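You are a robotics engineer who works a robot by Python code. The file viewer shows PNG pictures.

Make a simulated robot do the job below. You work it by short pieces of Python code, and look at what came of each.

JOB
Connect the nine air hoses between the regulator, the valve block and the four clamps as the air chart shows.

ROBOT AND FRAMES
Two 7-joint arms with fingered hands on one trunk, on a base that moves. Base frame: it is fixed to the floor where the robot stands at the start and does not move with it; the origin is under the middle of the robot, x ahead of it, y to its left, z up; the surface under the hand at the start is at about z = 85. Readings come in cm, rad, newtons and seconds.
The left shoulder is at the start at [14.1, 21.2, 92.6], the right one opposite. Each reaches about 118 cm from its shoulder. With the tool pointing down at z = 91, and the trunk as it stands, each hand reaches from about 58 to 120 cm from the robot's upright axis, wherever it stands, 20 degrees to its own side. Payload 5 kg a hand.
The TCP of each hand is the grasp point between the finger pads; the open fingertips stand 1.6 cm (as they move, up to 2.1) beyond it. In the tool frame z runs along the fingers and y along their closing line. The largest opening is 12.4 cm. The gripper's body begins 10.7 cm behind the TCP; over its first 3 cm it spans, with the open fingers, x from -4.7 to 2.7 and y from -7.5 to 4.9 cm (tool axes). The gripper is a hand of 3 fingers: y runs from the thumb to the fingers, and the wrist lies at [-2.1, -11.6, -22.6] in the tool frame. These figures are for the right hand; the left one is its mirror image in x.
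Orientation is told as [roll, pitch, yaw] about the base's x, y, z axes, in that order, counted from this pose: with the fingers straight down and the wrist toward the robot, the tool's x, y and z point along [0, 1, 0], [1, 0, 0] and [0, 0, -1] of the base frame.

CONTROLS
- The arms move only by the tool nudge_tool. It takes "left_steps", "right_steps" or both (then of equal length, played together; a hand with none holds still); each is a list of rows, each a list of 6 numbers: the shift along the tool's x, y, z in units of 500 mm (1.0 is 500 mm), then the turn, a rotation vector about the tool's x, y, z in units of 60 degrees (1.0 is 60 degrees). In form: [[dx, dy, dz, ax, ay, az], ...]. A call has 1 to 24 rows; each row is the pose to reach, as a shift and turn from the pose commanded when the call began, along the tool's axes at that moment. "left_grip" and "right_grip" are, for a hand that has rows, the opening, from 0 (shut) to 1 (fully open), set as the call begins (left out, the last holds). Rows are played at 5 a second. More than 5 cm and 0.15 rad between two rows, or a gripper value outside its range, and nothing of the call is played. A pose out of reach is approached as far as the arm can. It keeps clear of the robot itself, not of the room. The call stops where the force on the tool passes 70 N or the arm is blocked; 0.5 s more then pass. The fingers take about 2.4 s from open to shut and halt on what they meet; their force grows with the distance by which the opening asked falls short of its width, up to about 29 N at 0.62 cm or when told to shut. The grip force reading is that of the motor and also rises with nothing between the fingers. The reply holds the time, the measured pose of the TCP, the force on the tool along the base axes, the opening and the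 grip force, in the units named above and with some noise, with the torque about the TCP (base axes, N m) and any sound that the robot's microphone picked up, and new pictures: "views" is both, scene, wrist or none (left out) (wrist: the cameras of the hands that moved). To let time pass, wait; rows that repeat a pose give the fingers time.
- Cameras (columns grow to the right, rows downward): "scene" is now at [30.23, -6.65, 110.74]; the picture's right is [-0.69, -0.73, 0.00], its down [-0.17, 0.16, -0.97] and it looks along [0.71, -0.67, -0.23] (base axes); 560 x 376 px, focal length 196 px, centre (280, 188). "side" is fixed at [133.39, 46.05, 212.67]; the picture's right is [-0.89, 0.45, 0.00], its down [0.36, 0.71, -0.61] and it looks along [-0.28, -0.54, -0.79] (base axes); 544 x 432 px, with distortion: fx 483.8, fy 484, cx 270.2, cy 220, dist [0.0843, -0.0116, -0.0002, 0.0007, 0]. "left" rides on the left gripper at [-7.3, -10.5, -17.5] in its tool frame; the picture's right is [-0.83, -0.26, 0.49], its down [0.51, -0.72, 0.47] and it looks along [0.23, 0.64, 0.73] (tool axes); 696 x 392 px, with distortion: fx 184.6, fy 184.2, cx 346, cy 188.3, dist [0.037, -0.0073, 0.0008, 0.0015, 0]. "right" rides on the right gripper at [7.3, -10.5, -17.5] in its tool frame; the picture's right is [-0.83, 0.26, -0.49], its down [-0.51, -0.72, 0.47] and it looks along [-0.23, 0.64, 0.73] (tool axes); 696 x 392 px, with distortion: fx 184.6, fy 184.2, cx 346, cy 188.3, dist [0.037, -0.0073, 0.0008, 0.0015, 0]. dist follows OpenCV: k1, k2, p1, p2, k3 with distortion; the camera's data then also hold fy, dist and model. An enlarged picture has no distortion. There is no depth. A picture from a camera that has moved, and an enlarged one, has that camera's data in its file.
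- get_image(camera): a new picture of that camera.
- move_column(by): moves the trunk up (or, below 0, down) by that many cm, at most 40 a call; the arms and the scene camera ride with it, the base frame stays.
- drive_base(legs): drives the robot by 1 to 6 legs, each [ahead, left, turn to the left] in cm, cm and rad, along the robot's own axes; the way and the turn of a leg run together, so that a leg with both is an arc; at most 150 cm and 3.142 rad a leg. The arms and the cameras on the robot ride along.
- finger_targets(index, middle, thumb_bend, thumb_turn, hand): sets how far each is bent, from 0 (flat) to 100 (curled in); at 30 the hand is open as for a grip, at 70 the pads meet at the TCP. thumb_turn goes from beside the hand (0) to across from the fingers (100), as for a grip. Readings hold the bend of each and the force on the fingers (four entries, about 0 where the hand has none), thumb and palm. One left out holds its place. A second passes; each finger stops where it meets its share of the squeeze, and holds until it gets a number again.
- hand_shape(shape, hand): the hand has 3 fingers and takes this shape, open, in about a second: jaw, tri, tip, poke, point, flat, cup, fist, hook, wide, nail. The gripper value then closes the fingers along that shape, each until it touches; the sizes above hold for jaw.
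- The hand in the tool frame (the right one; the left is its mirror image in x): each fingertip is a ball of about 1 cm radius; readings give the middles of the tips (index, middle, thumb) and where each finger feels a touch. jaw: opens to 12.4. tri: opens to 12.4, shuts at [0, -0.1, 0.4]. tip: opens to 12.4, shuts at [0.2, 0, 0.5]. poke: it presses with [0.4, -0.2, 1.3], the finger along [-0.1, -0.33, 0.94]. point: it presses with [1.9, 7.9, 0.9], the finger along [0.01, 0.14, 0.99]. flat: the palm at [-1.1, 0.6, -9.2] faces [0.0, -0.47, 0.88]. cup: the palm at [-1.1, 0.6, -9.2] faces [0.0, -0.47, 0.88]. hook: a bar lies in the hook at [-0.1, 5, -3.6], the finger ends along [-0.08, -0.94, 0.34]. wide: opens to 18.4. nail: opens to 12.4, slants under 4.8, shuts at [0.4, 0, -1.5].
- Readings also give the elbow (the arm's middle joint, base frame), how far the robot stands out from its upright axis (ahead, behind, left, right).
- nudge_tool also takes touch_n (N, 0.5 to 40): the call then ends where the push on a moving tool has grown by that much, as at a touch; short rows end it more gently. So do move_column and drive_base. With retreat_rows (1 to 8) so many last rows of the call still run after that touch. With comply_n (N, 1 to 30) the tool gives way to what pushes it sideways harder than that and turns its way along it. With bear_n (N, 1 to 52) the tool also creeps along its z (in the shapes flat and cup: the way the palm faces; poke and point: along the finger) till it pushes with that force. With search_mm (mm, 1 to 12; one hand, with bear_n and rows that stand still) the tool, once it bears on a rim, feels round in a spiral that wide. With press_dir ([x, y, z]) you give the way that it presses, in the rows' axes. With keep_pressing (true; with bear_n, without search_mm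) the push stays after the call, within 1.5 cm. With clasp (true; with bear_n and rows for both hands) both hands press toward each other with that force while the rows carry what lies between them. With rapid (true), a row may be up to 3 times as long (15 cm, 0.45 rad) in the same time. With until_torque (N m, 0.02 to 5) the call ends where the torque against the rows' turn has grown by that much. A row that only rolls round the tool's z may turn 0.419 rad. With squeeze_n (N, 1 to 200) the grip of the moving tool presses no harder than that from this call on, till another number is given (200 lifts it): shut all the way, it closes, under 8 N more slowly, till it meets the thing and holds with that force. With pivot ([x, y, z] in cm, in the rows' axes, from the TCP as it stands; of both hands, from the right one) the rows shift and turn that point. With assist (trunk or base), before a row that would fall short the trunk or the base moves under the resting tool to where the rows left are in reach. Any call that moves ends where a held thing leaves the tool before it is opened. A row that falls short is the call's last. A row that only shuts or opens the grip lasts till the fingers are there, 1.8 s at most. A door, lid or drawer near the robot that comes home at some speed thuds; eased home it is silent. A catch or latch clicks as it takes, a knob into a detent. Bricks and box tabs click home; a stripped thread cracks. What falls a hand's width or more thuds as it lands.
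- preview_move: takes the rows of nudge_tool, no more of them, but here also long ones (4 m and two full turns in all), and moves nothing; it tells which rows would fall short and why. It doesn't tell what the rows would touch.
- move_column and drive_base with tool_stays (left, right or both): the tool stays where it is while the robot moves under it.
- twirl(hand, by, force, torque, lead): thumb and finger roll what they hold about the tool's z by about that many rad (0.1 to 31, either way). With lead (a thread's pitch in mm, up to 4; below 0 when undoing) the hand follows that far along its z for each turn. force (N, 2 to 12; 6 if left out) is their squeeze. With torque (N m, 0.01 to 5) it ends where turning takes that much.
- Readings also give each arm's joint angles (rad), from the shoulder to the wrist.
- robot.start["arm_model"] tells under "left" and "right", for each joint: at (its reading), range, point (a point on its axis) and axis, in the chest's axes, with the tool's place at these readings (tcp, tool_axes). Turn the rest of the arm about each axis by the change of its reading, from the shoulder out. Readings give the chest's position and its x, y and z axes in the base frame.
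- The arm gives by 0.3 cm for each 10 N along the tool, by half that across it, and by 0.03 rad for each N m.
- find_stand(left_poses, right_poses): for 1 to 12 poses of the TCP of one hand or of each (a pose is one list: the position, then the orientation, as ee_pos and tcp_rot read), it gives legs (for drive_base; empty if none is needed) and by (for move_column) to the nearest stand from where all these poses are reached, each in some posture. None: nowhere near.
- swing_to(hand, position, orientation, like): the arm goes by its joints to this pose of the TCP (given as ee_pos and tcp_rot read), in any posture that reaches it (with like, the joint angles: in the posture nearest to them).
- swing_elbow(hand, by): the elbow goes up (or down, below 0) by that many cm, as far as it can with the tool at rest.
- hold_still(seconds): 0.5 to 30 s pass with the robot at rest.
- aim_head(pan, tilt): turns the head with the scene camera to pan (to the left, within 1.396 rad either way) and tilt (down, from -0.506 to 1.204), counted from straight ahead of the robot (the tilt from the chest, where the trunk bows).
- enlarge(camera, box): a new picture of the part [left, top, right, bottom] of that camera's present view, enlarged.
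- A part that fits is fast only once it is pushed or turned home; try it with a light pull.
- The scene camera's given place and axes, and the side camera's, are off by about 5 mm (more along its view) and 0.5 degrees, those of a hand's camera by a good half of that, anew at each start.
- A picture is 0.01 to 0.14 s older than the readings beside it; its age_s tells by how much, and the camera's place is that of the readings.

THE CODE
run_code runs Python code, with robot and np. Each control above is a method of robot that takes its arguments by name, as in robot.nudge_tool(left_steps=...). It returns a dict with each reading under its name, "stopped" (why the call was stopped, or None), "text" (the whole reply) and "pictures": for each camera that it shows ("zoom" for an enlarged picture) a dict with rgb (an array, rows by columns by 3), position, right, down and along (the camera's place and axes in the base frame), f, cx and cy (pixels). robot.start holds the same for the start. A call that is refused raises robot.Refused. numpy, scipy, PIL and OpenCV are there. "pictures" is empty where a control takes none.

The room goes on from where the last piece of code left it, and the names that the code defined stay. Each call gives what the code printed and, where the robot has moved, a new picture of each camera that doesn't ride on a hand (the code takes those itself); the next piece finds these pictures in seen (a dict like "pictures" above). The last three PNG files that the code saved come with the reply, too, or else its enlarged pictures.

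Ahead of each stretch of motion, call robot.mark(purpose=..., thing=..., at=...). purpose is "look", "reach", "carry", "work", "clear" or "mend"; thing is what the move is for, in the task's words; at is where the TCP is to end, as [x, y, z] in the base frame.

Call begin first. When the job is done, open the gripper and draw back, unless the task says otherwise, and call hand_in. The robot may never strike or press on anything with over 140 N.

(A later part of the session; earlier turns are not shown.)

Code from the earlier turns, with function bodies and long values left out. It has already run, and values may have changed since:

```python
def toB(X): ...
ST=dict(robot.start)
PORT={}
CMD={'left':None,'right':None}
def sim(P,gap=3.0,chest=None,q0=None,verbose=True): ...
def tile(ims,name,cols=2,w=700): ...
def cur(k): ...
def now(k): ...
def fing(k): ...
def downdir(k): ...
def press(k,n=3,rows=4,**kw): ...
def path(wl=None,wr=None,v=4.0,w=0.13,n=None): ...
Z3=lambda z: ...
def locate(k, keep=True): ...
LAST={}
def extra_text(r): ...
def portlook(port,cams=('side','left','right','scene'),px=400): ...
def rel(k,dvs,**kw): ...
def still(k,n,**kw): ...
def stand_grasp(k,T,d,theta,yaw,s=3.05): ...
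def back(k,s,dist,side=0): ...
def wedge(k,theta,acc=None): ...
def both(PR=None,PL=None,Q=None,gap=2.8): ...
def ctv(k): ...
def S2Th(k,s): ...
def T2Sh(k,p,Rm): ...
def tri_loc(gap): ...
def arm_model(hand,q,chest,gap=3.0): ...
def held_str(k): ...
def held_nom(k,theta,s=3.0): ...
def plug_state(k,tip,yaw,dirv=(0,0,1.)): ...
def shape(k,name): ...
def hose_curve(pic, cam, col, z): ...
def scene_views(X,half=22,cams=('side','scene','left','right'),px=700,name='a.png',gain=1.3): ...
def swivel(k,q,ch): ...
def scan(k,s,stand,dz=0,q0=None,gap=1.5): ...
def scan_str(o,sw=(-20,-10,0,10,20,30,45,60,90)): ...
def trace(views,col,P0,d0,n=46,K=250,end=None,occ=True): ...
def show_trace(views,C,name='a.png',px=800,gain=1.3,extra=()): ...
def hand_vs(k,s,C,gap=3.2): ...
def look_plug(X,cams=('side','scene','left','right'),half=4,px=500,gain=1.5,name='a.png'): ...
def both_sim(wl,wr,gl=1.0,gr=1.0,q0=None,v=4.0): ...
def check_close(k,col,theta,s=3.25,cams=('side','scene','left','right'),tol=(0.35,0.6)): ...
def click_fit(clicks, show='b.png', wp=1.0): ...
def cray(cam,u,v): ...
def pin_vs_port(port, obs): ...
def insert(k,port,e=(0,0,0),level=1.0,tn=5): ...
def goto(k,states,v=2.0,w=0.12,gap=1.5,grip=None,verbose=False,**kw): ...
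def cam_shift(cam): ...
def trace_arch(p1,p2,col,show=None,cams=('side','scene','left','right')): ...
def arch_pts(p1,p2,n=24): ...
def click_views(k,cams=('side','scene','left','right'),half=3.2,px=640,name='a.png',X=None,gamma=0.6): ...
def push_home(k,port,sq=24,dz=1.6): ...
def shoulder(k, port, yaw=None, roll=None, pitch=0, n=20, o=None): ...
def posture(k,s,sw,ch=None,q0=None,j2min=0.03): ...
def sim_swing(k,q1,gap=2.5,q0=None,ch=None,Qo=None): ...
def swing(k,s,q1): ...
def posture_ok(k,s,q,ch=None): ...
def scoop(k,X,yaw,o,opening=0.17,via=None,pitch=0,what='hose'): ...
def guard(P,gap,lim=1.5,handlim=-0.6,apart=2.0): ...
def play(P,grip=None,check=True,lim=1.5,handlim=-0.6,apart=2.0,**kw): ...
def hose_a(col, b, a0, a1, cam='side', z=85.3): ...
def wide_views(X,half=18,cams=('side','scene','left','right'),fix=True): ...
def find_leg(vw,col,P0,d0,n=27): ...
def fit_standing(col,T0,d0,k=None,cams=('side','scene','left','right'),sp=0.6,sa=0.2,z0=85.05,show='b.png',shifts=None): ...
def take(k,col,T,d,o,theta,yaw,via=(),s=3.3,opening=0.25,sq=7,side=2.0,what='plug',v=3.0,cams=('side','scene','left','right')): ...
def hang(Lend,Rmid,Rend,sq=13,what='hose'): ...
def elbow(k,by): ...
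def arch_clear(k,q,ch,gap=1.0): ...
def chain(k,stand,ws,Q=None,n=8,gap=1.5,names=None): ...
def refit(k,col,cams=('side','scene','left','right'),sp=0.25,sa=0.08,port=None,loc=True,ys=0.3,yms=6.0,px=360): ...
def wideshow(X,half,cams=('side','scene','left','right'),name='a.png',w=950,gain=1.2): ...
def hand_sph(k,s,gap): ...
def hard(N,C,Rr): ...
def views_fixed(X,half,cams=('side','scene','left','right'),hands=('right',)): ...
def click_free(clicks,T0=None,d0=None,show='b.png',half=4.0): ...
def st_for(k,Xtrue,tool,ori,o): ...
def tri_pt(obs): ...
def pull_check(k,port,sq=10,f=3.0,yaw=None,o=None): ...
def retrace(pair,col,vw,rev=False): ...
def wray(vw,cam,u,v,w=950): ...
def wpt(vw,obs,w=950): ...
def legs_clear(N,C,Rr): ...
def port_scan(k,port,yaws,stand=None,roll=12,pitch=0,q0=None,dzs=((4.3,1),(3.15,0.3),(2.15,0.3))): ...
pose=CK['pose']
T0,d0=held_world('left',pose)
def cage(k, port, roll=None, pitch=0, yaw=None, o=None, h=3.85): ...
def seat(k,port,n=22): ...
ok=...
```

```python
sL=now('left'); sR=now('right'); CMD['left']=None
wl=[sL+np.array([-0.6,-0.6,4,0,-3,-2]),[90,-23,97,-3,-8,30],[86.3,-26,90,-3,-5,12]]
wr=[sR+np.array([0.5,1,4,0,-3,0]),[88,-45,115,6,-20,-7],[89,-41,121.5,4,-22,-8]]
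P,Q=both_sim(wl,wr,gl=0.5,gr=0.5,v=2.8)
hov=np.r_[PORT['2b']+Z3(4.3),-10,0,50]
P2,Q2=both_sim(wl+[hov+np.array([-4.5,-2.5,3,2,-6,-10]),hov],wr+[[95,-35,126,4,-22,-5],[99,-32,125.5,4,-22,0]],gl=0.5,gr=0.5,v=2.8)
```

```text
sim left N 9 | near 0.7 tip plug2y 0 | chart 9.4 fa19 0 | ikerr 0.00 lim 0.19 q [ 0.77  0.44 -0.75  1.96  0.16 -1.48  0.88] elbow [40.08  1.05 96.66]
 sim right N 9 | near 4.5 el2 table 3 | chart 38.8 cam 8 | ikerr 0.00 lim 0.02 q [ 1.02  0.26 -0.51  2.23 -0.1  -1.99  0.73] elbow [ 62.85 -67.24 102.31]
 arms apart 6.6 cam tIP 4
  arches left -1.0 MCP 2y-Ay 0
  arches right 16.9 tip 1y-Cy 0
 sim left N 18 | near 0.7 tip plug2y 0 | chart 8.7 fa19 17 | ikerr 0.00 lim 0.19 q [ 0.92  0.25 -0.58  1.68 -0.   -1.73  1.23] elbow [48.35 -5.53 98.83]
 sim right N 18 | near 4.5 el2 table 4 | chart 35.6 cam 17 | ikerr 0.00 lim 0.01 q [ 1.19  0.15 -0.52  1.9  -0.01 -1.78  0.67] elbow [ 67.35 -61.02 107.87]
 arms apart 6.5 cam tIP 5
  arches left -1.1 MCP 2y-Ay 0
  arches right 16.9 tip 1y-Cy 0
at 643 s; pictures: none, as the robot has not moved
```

```python
wr=[sR+np.array([0.5,0.5,4,0,-5,0]),[88.5,-46,115,6,-25,-7],[90.5,-41.5,121.5,4,-28,-8]]
P,Q=both_sim(wl,wr,gl=0.5,gr=0.5,v=2.6)
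robot.mark(purpose='mend',thing='blue hose plug that slipped out of valve 2',at=S2Th('left',np.array(wl[-1],float))[0].tolist())
r=play(P); CMD['left']=None; fing('left'); fing('right'); print(extra_text(r)); print(ST['right_joint angles'],toB(ST['right_elbow']))
vw=wideshow([87,-32,102],22)
```

```text
sim left N 10 | near 0.7 tip plug2y 0 | chart 9.4 fa19 0 | ikerr 0.00 lim 0.19 q [ 0.77  0.44 -0.75  1.96  0.16 -1.48  0.88] elbow [40.08  1.06 96.66]
 sim right N 10 | near 4.6 el2 table 5 | chart 37.9 cam 9 | ikerr 0.00 lim 0.13 q [ 0.98  0.28 -0.52  2.24 -0.17 -1.87  0.72] elbow [ 61.52 -68.41 101.08]
 arms apart 7.0 cam tMCP 5
  arches left -1.1 MCP 2y-Ay 0
  arches right 16.9 tip 1y-Cy 0
left S [ 86.34 -26.14  89.69  -2.92  -3.72  12.82] gap 0.01 grip 13.9 tips [-1.39, 1.07, 0.69] [0.28, -0.89, 0.27] ff 11.9 12.2 touch [[-1.07, 0.89, 0.69], None, [0.19, -0.22, 0.44]] F [1.6, -1.2, 0.6]
right S [ 90.41 -41.8  121.33   3.9  -28.07  -8.04] gap 0.51 grip 9.6 tips [1.18, 0.53, 0.37] [0.04, -1.48, 0.29] ff 4.7 6.6 touch [[0.66, 0.22, 0.44], [-0.71, 0.61, 1.39], [0.08, -0.91, 0.23]] F [-2.3, 1.6, -2.8]
stops so far: 1
[0.976, 0.279, -0.517, 2.246, -0.183, -1.876, 0.71] [ 61.33 -68.17 101.14]
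['side', 'scene', 'left', 'right']
at 645 s; pictures: scene, side, a.png
```

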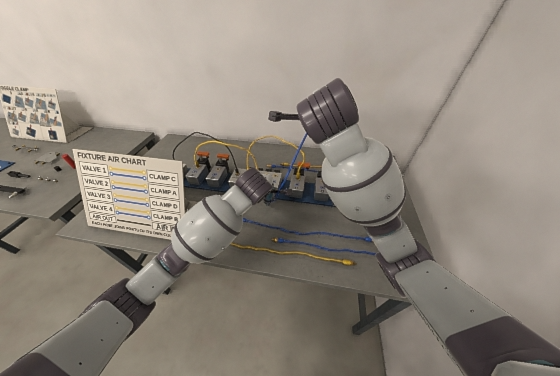

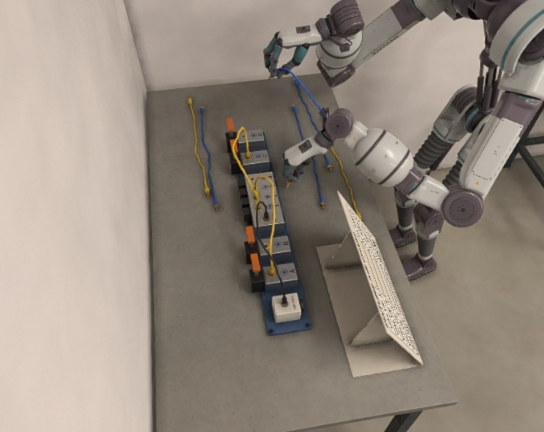

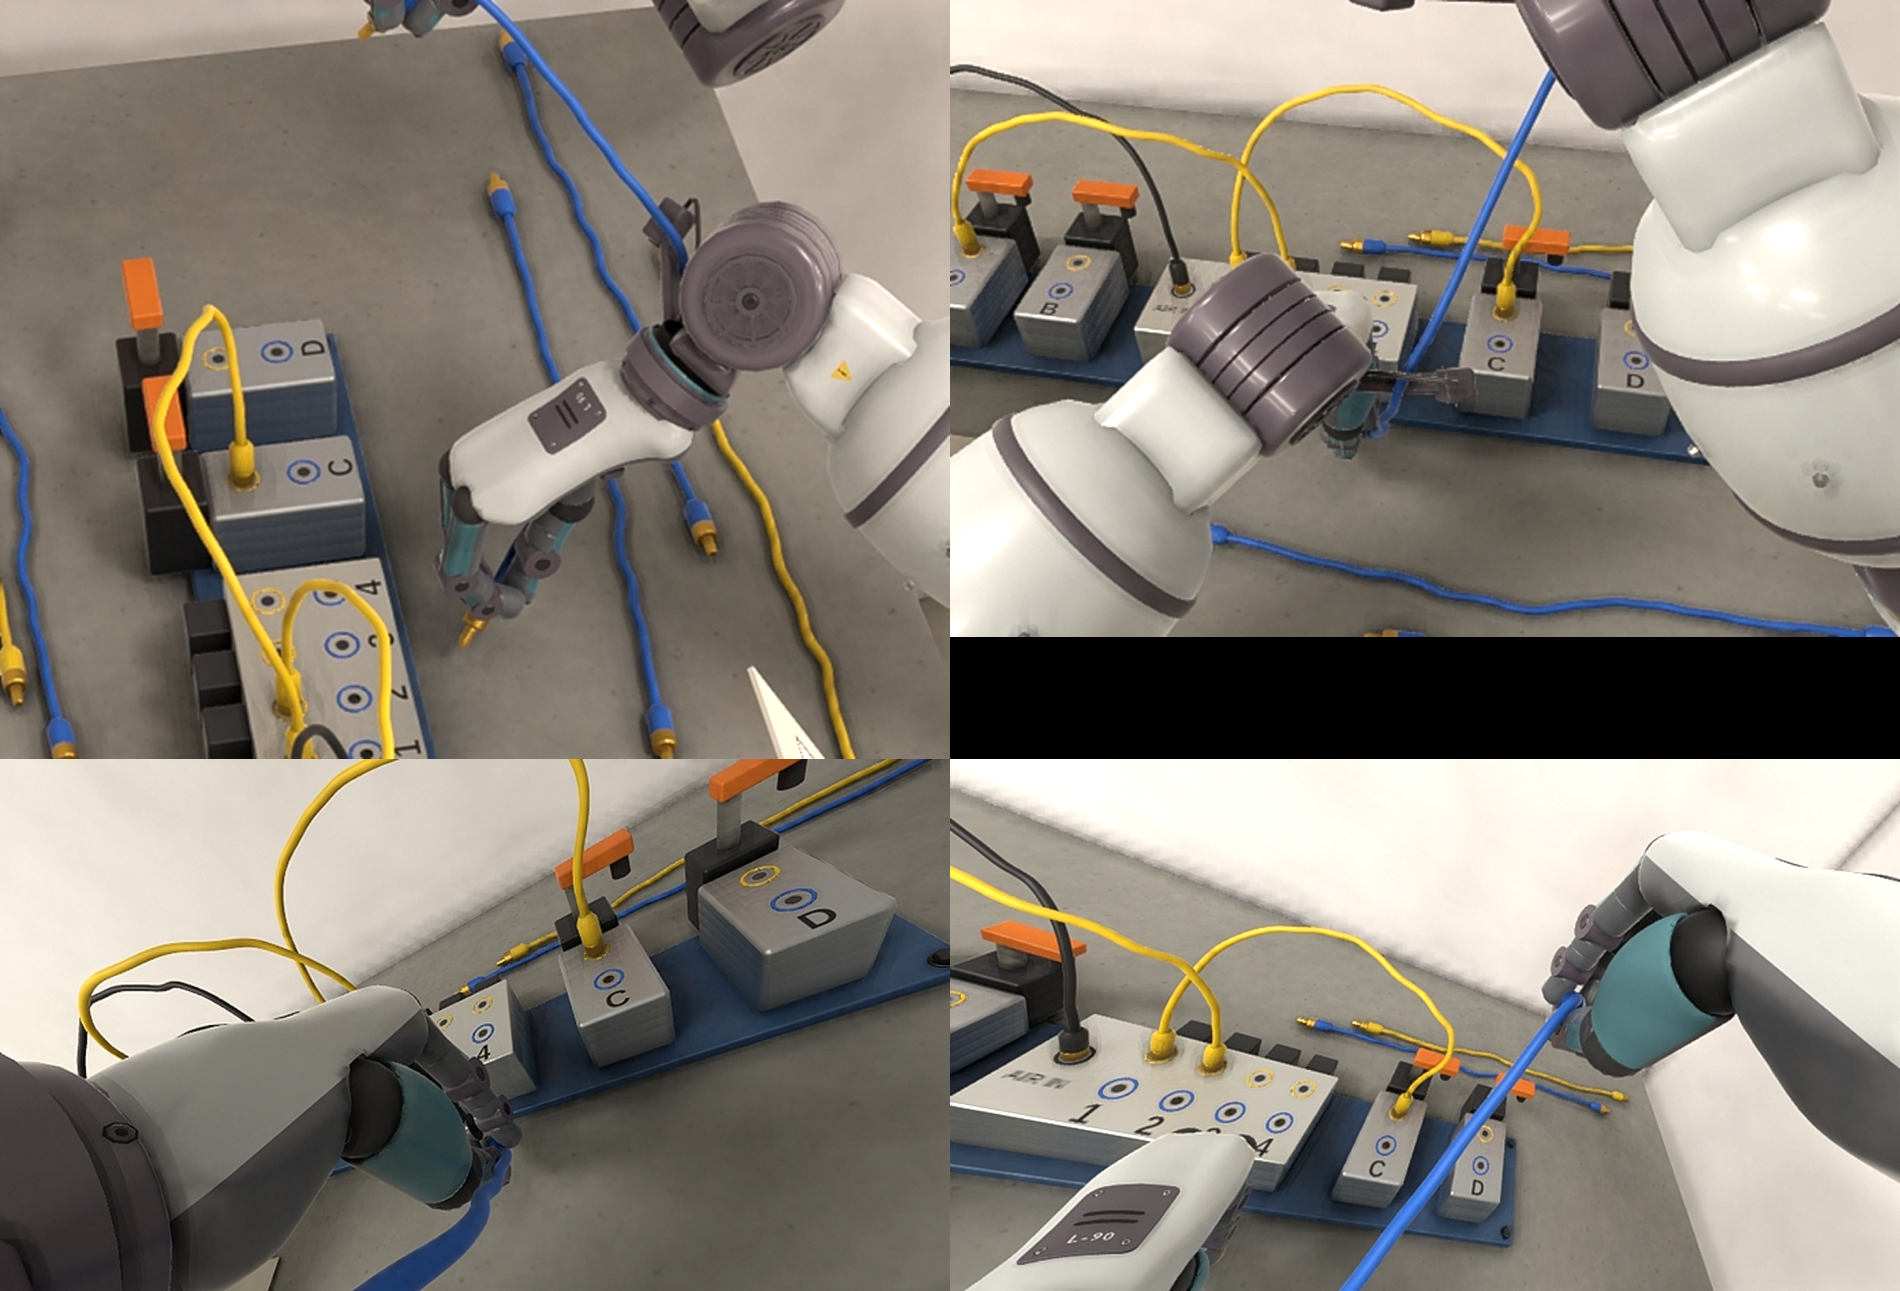

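```python
click_views('right',cams=('side','scene','right','left'),X=now('right')[:3],half=6)
X=toB(S2Th('left',now('left'))[0]+S2Th('left',now('left'))[1]@np.array([-4.5,-10,-17.5])); print(X)
vw=wideshow(X,8,name='b.png',cams=('side','scene','right'))
```

```text
right ports [] shift [0. 0. 0.] | vs cmd [-0.19 -0.08 -0.14]
left ports ['Db', 'Cb', '4y', '4b', '3y'] shift [ 0.09 -0.09  0.06] | vs cmd [-0.23 -0.22  0.09]
scene ports ['Db', 'Cb', 'By', 'Bb', 'Ab', '4y', '4b'] shift [-0.02  0.08 -0.01]
['side', 'scene', 'right']
[ 76.   -32.17 107.11]
['side', 'scene']
at 645 s; pictures: a.png, b.png
```

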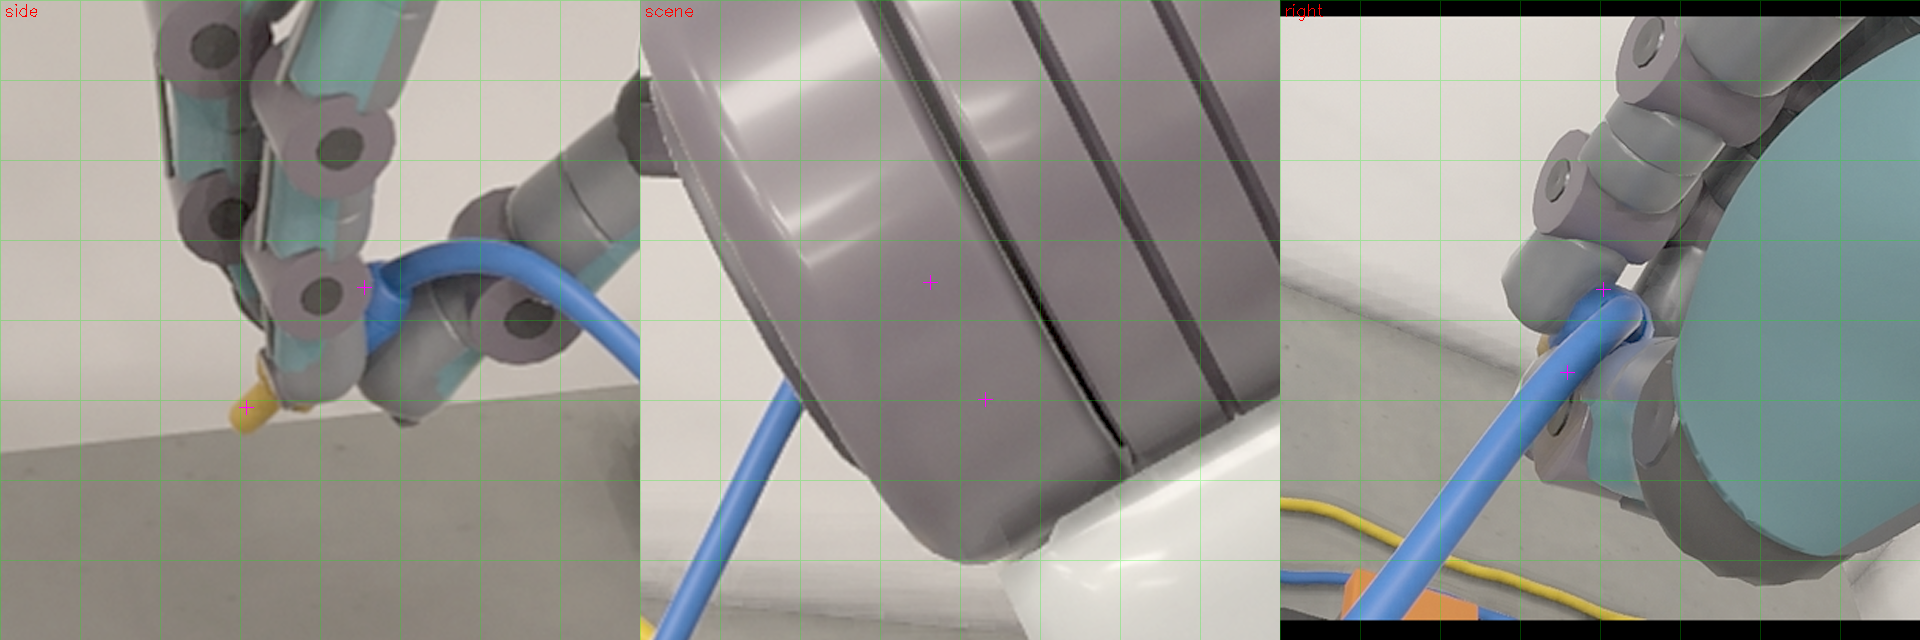

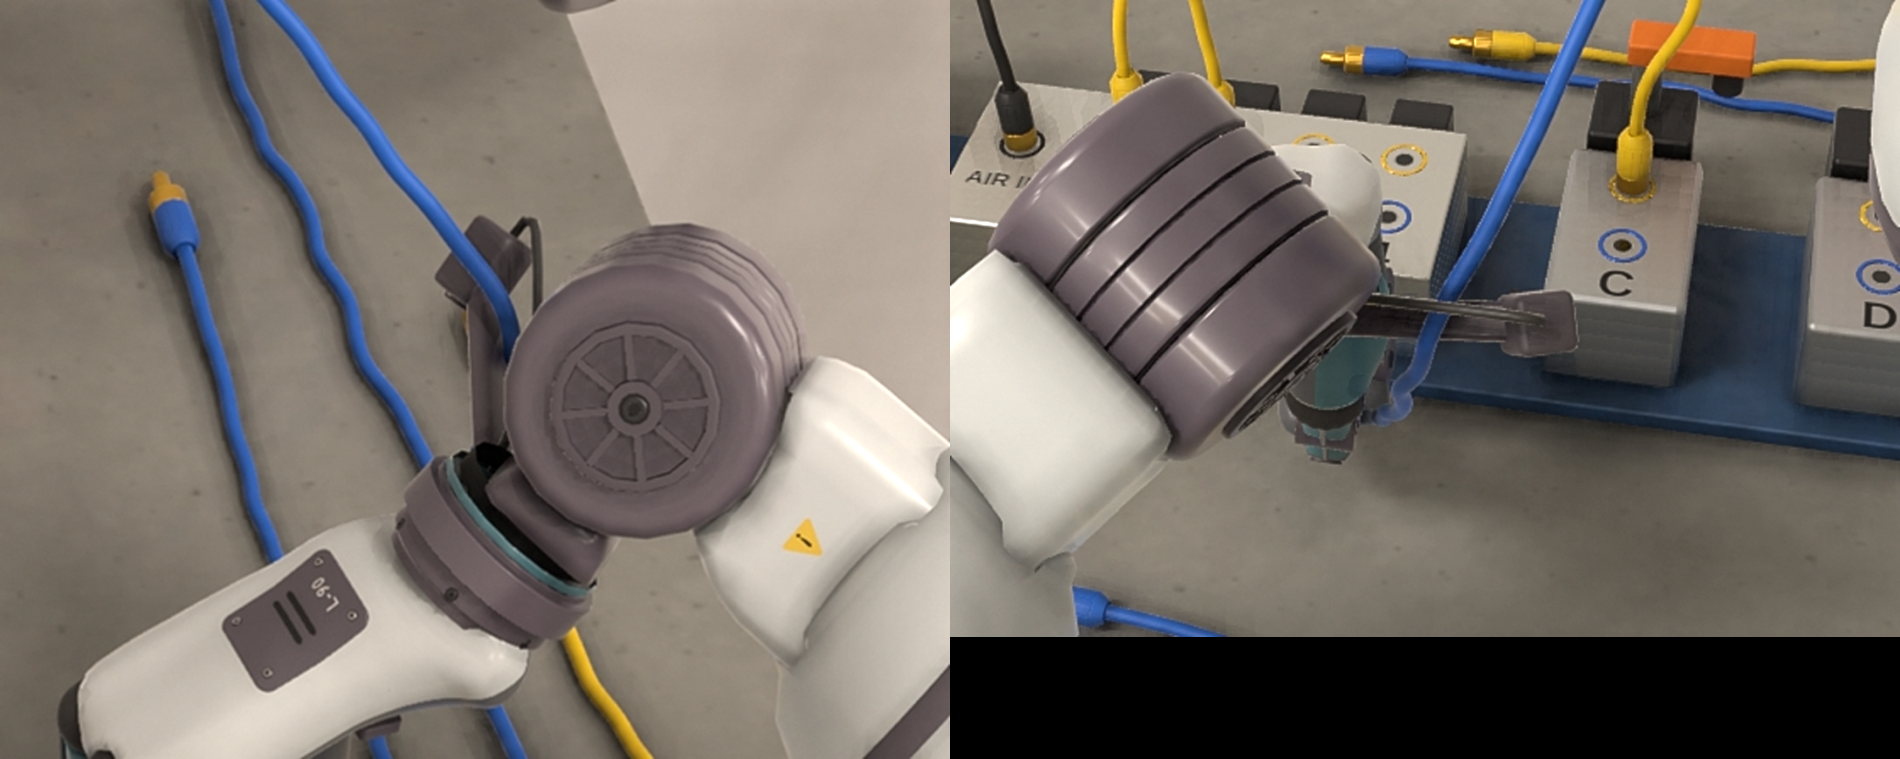

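```python
r=still('left',1,left_grip=0.24); fing('left'); fing('right')
sL=now('left'); sR=now('right')
wl=[sL+np.array([0,4,1.5,0,0,4]),[85,-12.5,94,-6,-6,22]]
wr=[sR+np.array([0,-1,0.5,0,0,0]),sR+np.array([0,-2.5,1.5,0,0,0])]
P,Q=both_sim(wl,wr,gl=3,gr=0.5,v=2.0)
r=play(P); fing('left'); fing('right'); print(extra_text(r))
vw=wideshow([86,-30,102],22)
```

```text
> stops so far: 1
left S [ 86.33 -26.17  89.81  -3.21  -4.64  12.42] gap 2.96 grip 0.0 tips [-1.18, 2.55, 0.52] [-0.05, -2.63, 0.41] ff 0.0 0.0 touch None F [0.41, -0.36, 0.74]
right S [ 90.41 -41.82 121.34   3.95 -27.79  -8.09] gap 0.06 grip 6.8 tips [1.21, 0.59, 0.45] [0.0, -1.39, 0.31] ff 3.6 4.5 touch [[0.75, 0.45, 0.51], [-0.65, 0.51, 1.37], [0.13, -0.71, 0.23]] F [-0.57, 0.32, -0.84]
 sim left N 9 | near 3.1 imid valve 0 | chart 8.4 palm2 8 | ikerr 0.00 lim 0.47 q [ 0.71  0.61 -0.55  2.04  0.26 -1.48  0.93] elbow [35.08  7.86 98.83]
 sim right N 9 | near 7.1 el2 table 0 | chart 38.1 cam 0 | ikerr 0.00 lim 0.12 q [ 0.98  0.31 -0.46  2.27 -0.13 -1.89  0.68] elbow [ 61.72 -69.7  101.38]
 arms apart 12.9 cam fa19 0
  arches left 9.1 MCP 2y-Ay 6
  arches right 19.0 tip 1y-Cy 0
left S [ 85.07 -12.47  93.66  -5.73  -6.07  21.76] gap 2.97 grip 0.1 tips [-1.18, 2.55, 0.52] [-0.05, -2.63, 0.41] ff 0.0 0.0 touch None F [0.0, -0.5, -1.1]
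right S [ 90.08 -44.51 122.36   3.67 -27.33  -7.92] gap 0.0 grip 6.1 tips [1.34, 0.57, 0.63] [0.0, -1.39, 0.31] ff 6.0 6.2 touch [[0.69, 0.46, 0.47], [-0.68, 0.45, 0.81], [0.13, -0.73, 0.33]] F [0.5, 1.0, -0.9]
stops so far: 1
['side', 'scene', 'left', 'right']
at 652 s; pictures: scene, side, a.png
```

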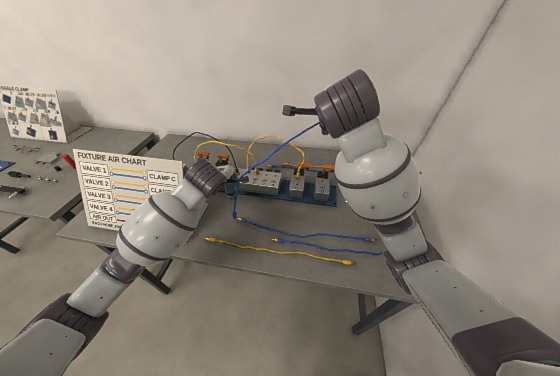

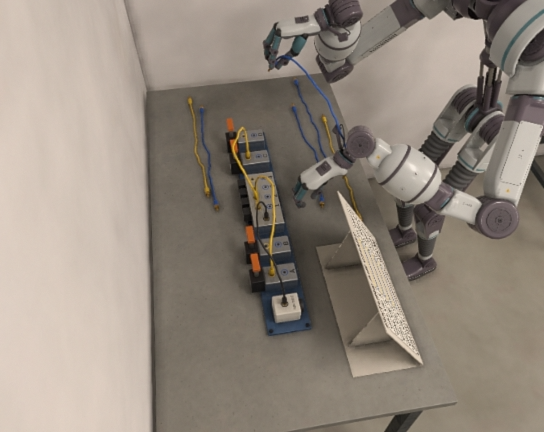

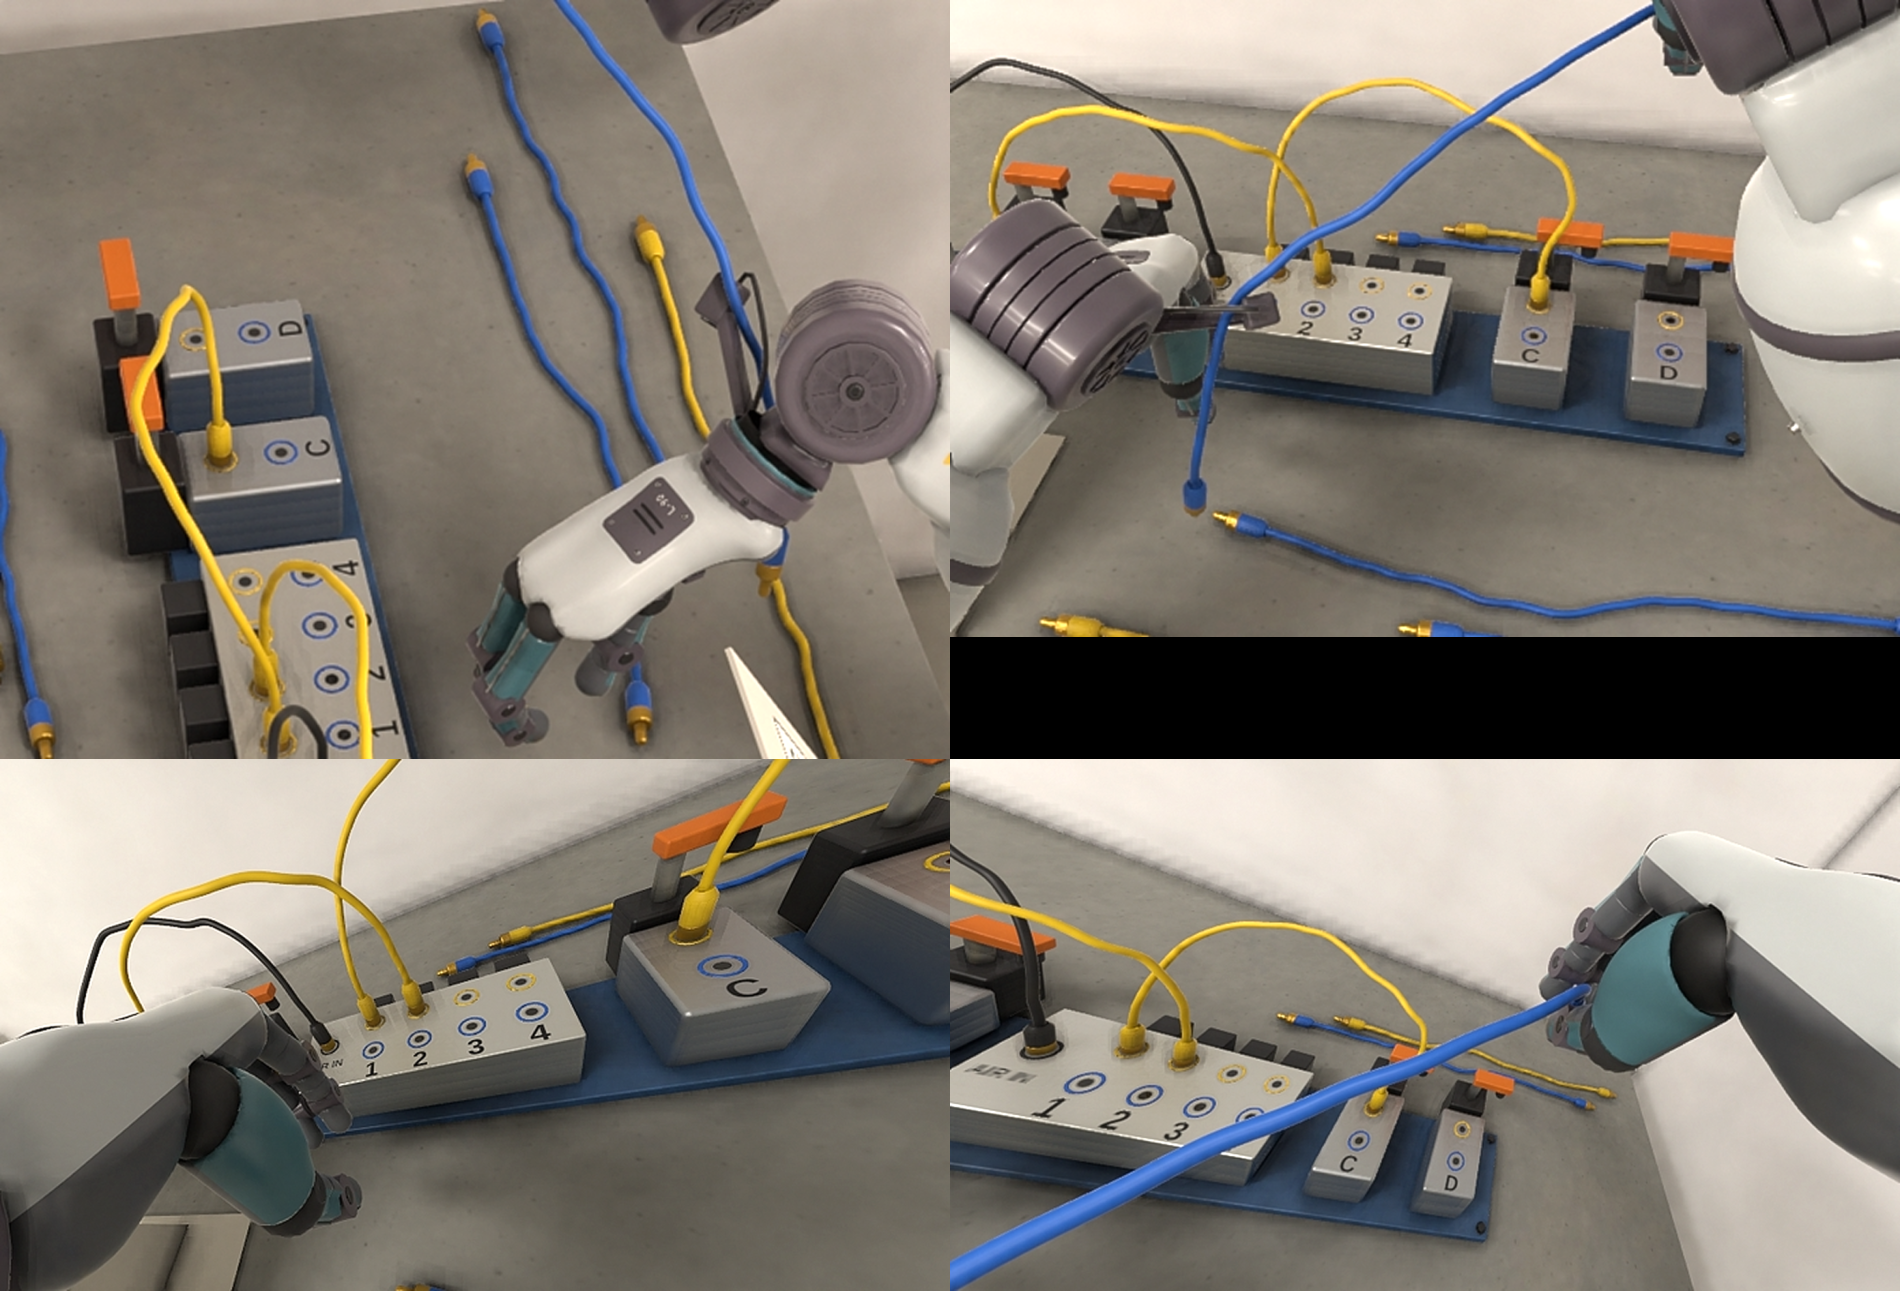

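```python
for w in ([86,-10,93,12,-10,60],[86,-11,95,20,-15,55],[87,-9,96,25,-12,50],[87,-8,95,30,-10,35]):
    P=path(wl=[w],v=2.5); sim(P,gap=3.0); p,Rm=P['left'][-1]; print(w,'cam',toB(p+Rm@np.array([-7.6,-11.4,-18.5])),'root',toB(p+Rm@np.array([-1,-8.5,-17.])))
```

```text
sim left N 8 | near 5.6 imid valve 7 | chart 8.5 palm2 0 | ikerr 0.00 lim 0.00 q [ 0.77  0.18 -0.49  1.76 -0.52 -2.    0.95] elbow [43.72 -9.71 94.02]
 arms apart 14.6 wr1 tIP 7
[86, -10, 93, 12, -10, 60] cam [ 88.63 -28.18 107.64] root [ 84.2  -22.31 108.05]
 sim left N 8 | near 5.8 fa33 table 7 | chart 8.6 palm2 0 | ikerr 0.00 lim 0.05 q [ 0.75  0.07 -0.47  1.74 -0.76 -1.96  0.74] elbow [ 44.06 -14.63  93.16]
 arms apart 11.8 wr1 tIP 7
[86, -11, 95, 20, -15, 55] cam [ 88.43 -31.26 106.64] root [ 84.41 -25.29 108.21]
 sim left N 8 | near 6.3 fa33 table 6 | chart 8.6 palm2 0 | ikerr 0.00 lim 0.04 q [ 0.79  0.1  -0.46  1.71 -0.7  -1.96  0.62] elbow [ 45.59 -12.99  94.4 ]
 arms apart 12.5 wr1 tdist 7
[87, -9, 96, 25, -12, 50] cam [ 89.2  -29.53 107.2 ] root [ 85.77 -23.33 109.21]
 sim left N 7 | near 5.5 tip valve 5 | chart 7.4 fa19 6 | ikerr 0.00 lim 0.01 q [ 0.99  0.46 -0.88  1.78 -0.16 -1.99  0.84] elbow [ 47.09   2.9  102.61]
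 arms apart 15.4 wr1 tIP 6
[87, -8, 95, 30, -10, 35] cam [ 85.   -28.99 105.37] root [ 83.34 -22.25 107.84]
at 652 s; pictures: none, as the robot has not moved
```

```python
sR=now('right')
P,Q=both_sim([[86.5,-10,94,18,-20,52]],[sR+np.array([1.0,-2,2.5,0,-1,0])],gl=3,gr=0.5,v=2.0)
P=path(wl=[[86.5,-10,94,18,-20,52]],wr=[sR+np.array([1.0,-2,2.5,0,-1,0])],v=1.5,w=0.09)
r=play(P); fing('left'); fing('right'); print(extra_text(r)); print(ST['left_joint angles'],toB(ST['left_elbow']))
vw=wideshow([86,-30,102],22)
```

```text
sim left N 8 | near 5.8 tip valve 6 | chart 8.6 palm2 0 | ikerr 0.00 lim 0.05 q [ 0.77  0.22 -0.61  1.77 -0.64 -1.94  0.89] elbow [43.11 -8.07 94.16]
 sim right N 8 | near 7.8 el2 table 0 | chart 41.1 cam 0 | ikerr 0.00 lim 0.11 q [ 1.01  0.34 -0.42  2.27 -0.08 -1.89  0.66] elbow [ 62.53 -71.01 102.63]
 arms apart 18.1 wr2 tMCP 7
  arches left 7.1 MCP 2y-Ay 7
  arches right 21.0 tip 1y-Cy 0
left S [ 86.46  -9.95  94.04  17.93 -20.05  51.84] gap 2.96 grip 0.1 tips [-1.18, 2.55, 0.52] [-0.05, -2.63, 0.41] ff 0.1 0.0 touch None F [-0.5, 0.3, -0.4]
right S [ 91.01 -46.7  124.81   3.84 -28.02  -8.15] gap 0.0 grip 6.2 tips [1.31, 0.79, 0.58] [0.0, -1.47, 0.37] ff 7.4 7.7 touch [[0.75, 0.37, 0.49], [-0.56, 0.41, 0.79], [-0.02, -0.75, 0.28]] F [-0.3, -0.3, -0.4]
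stops so far: 1
[0.852, 0.326, -0.752, 1.773, -0.48, -2.011, 1.023] [44.56 -3.33 97.  ]
['side', 'scene', 'right']
at 660 s; pictures: scene, side, a.png
```

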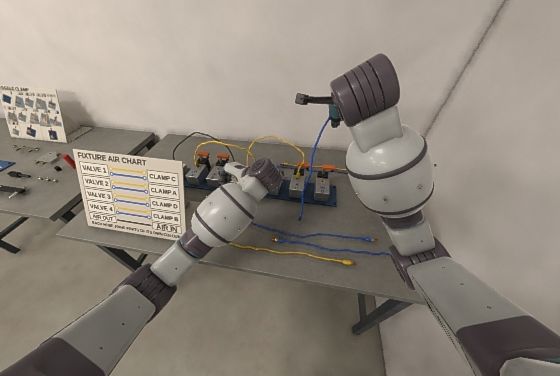

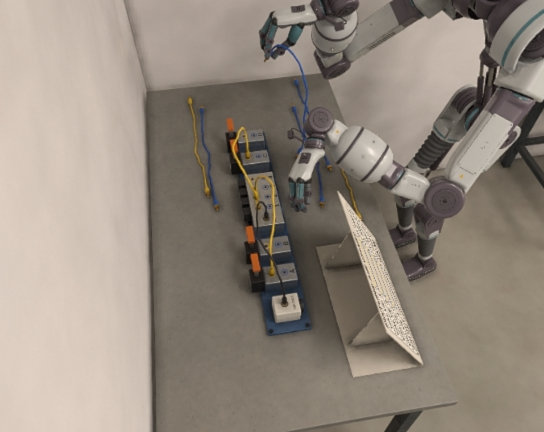

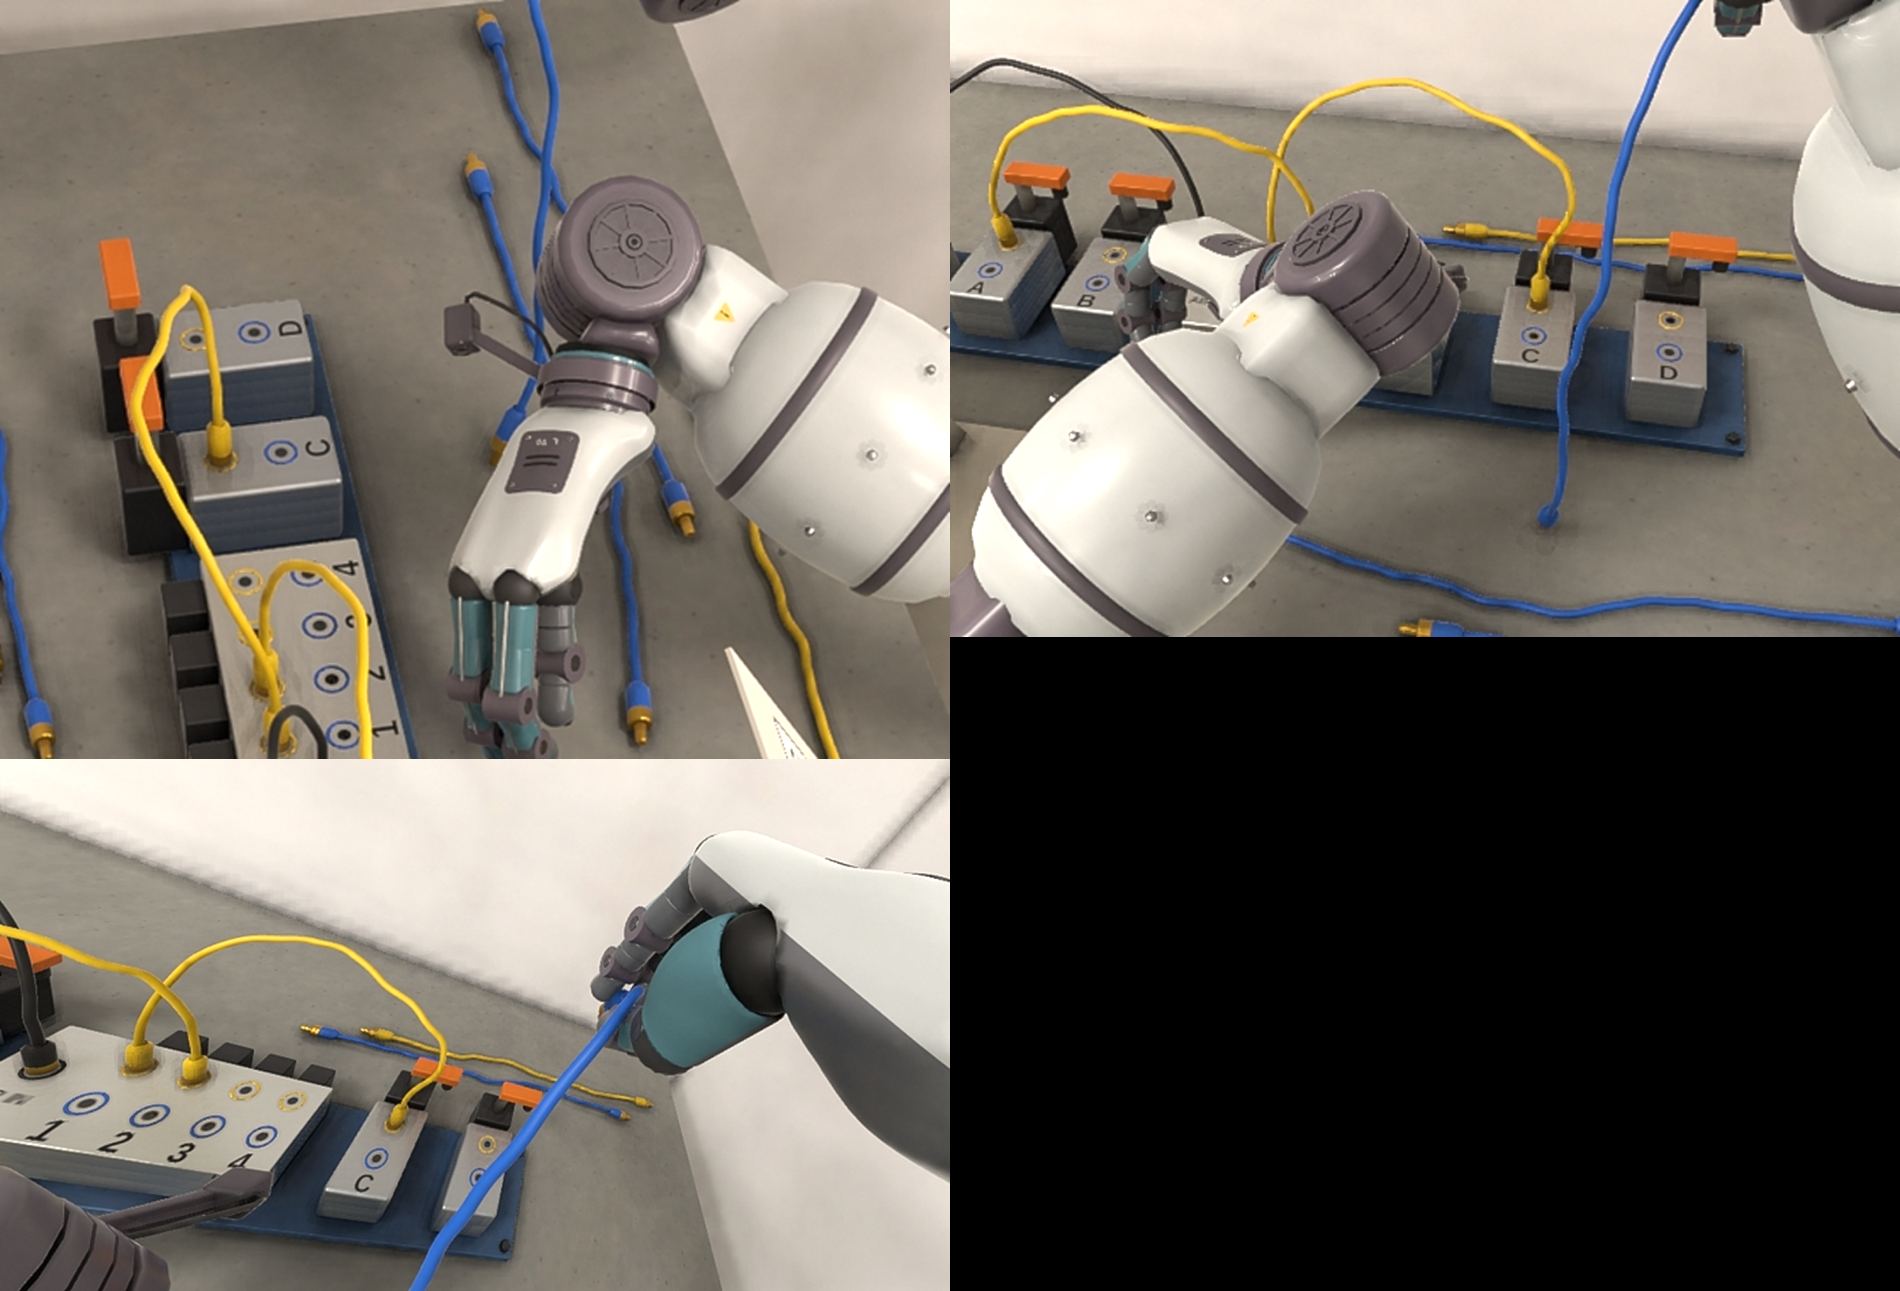

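```python
import inspect
print(now('left'),now('right'))
vw=wideshow([86,-40,103],26,cams=('side','scene','left','right'))
```

```text
[ 86.46  -9.95  94.04  17.93 -20.05  51.84] [ 91.01 -46.7  124.81   3.84 -28.02  -8.15]
['side', 'scene', 'right']
at 664 s; pictures: a.png
```

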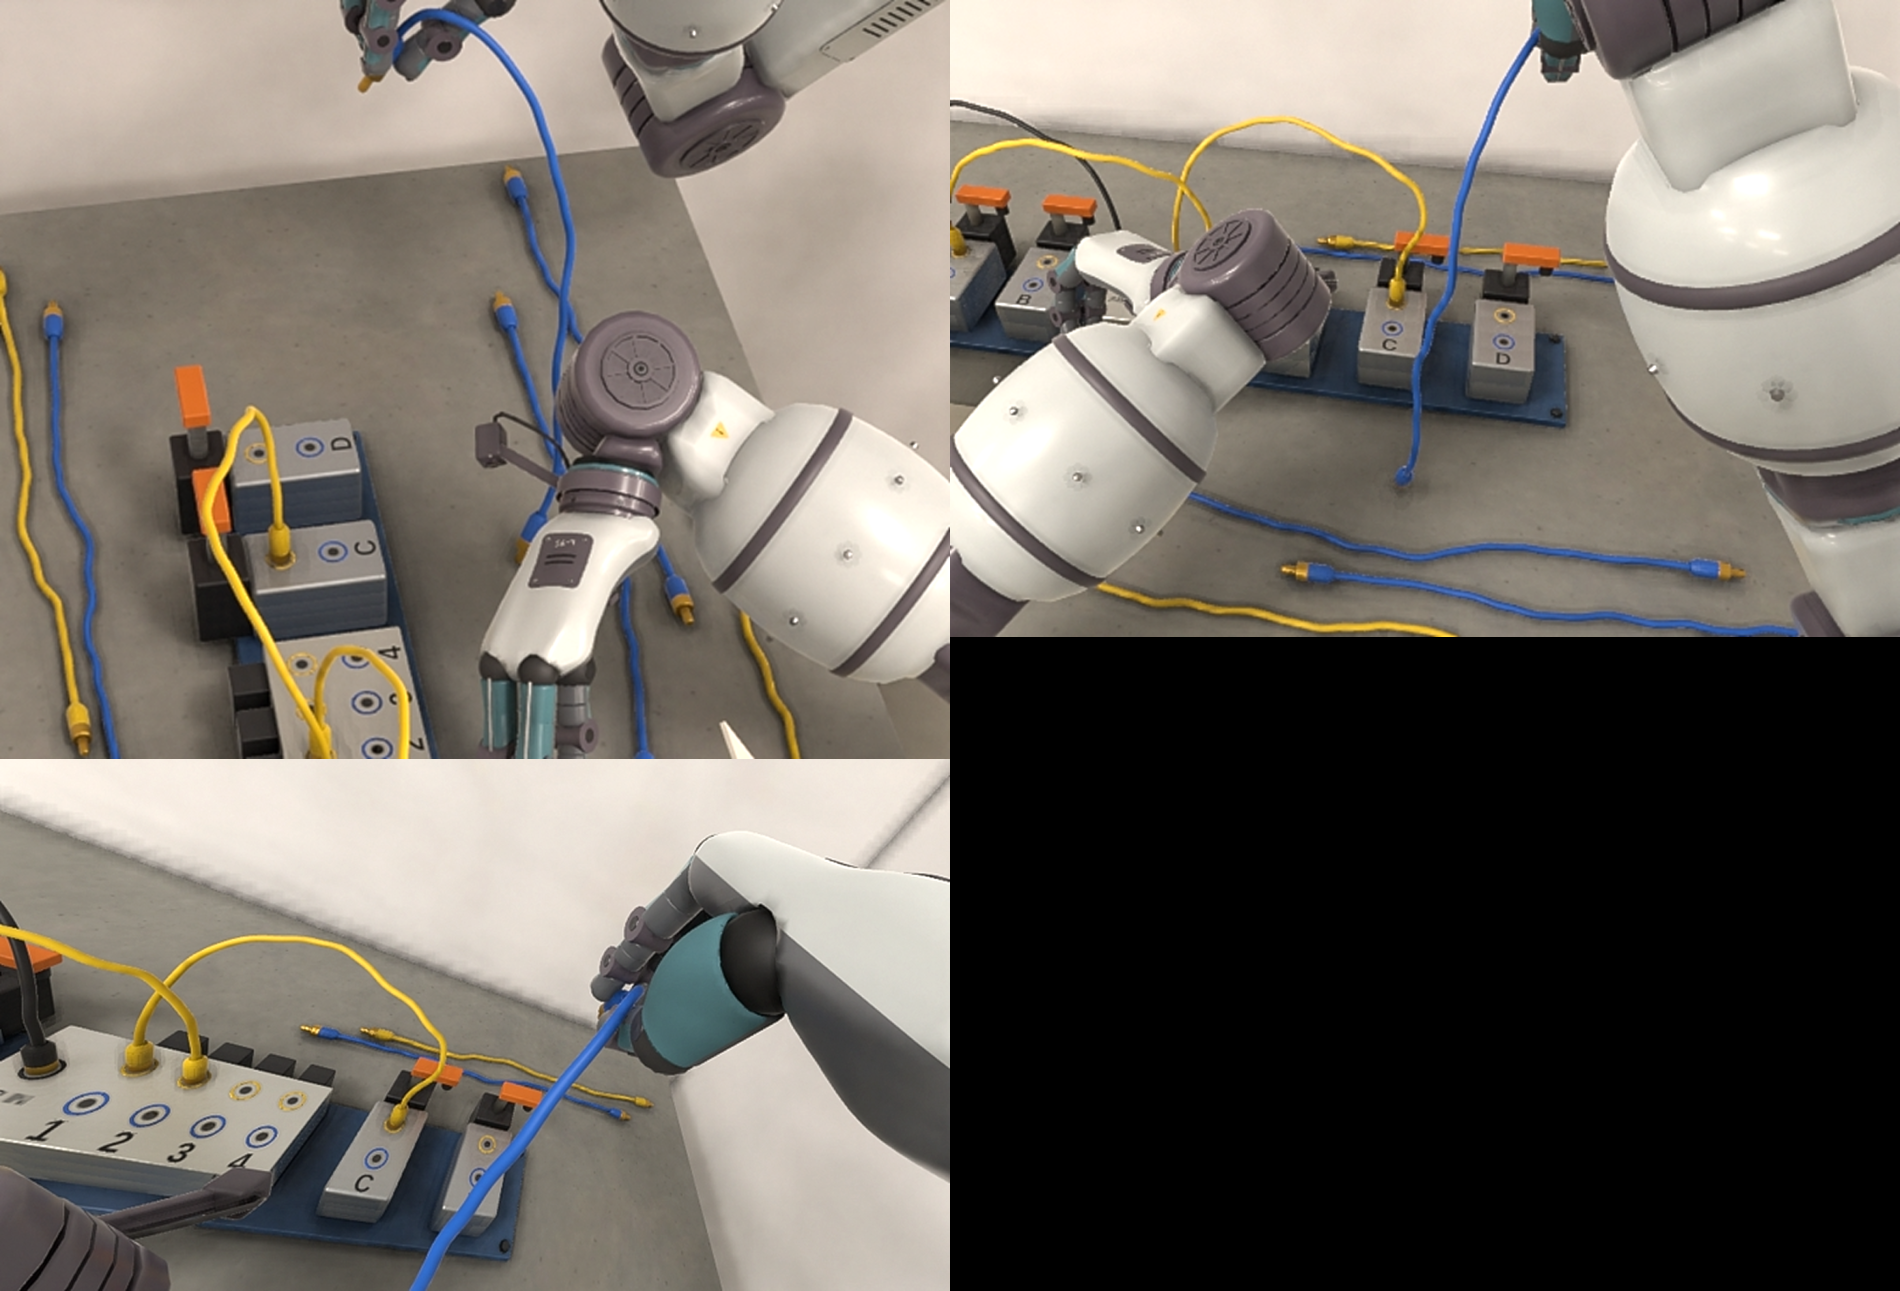

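```python
T=wpt(vw,[('side',521,562),('scene',452,486)]); H=wpt(vw,[('side',541,514),('scene',459,466)])
d=(H-T)/np.linalg.norm(H-T); print(d,np.linalg.norm(H-T))
vw2=wideshow(T+Z3(3),7,cams=('side','scene','left','right'))
```

```text
point [ 82.07 -39.66  84.92] miss [0.12, 0.12]
point [ 80.84 -39.96  89.54] miss [0.3, 0.3]
[-0.26 -0.06  0.96] 4.790562213666997
['side', 'scene']
at 669 s; pictures: a.png
```

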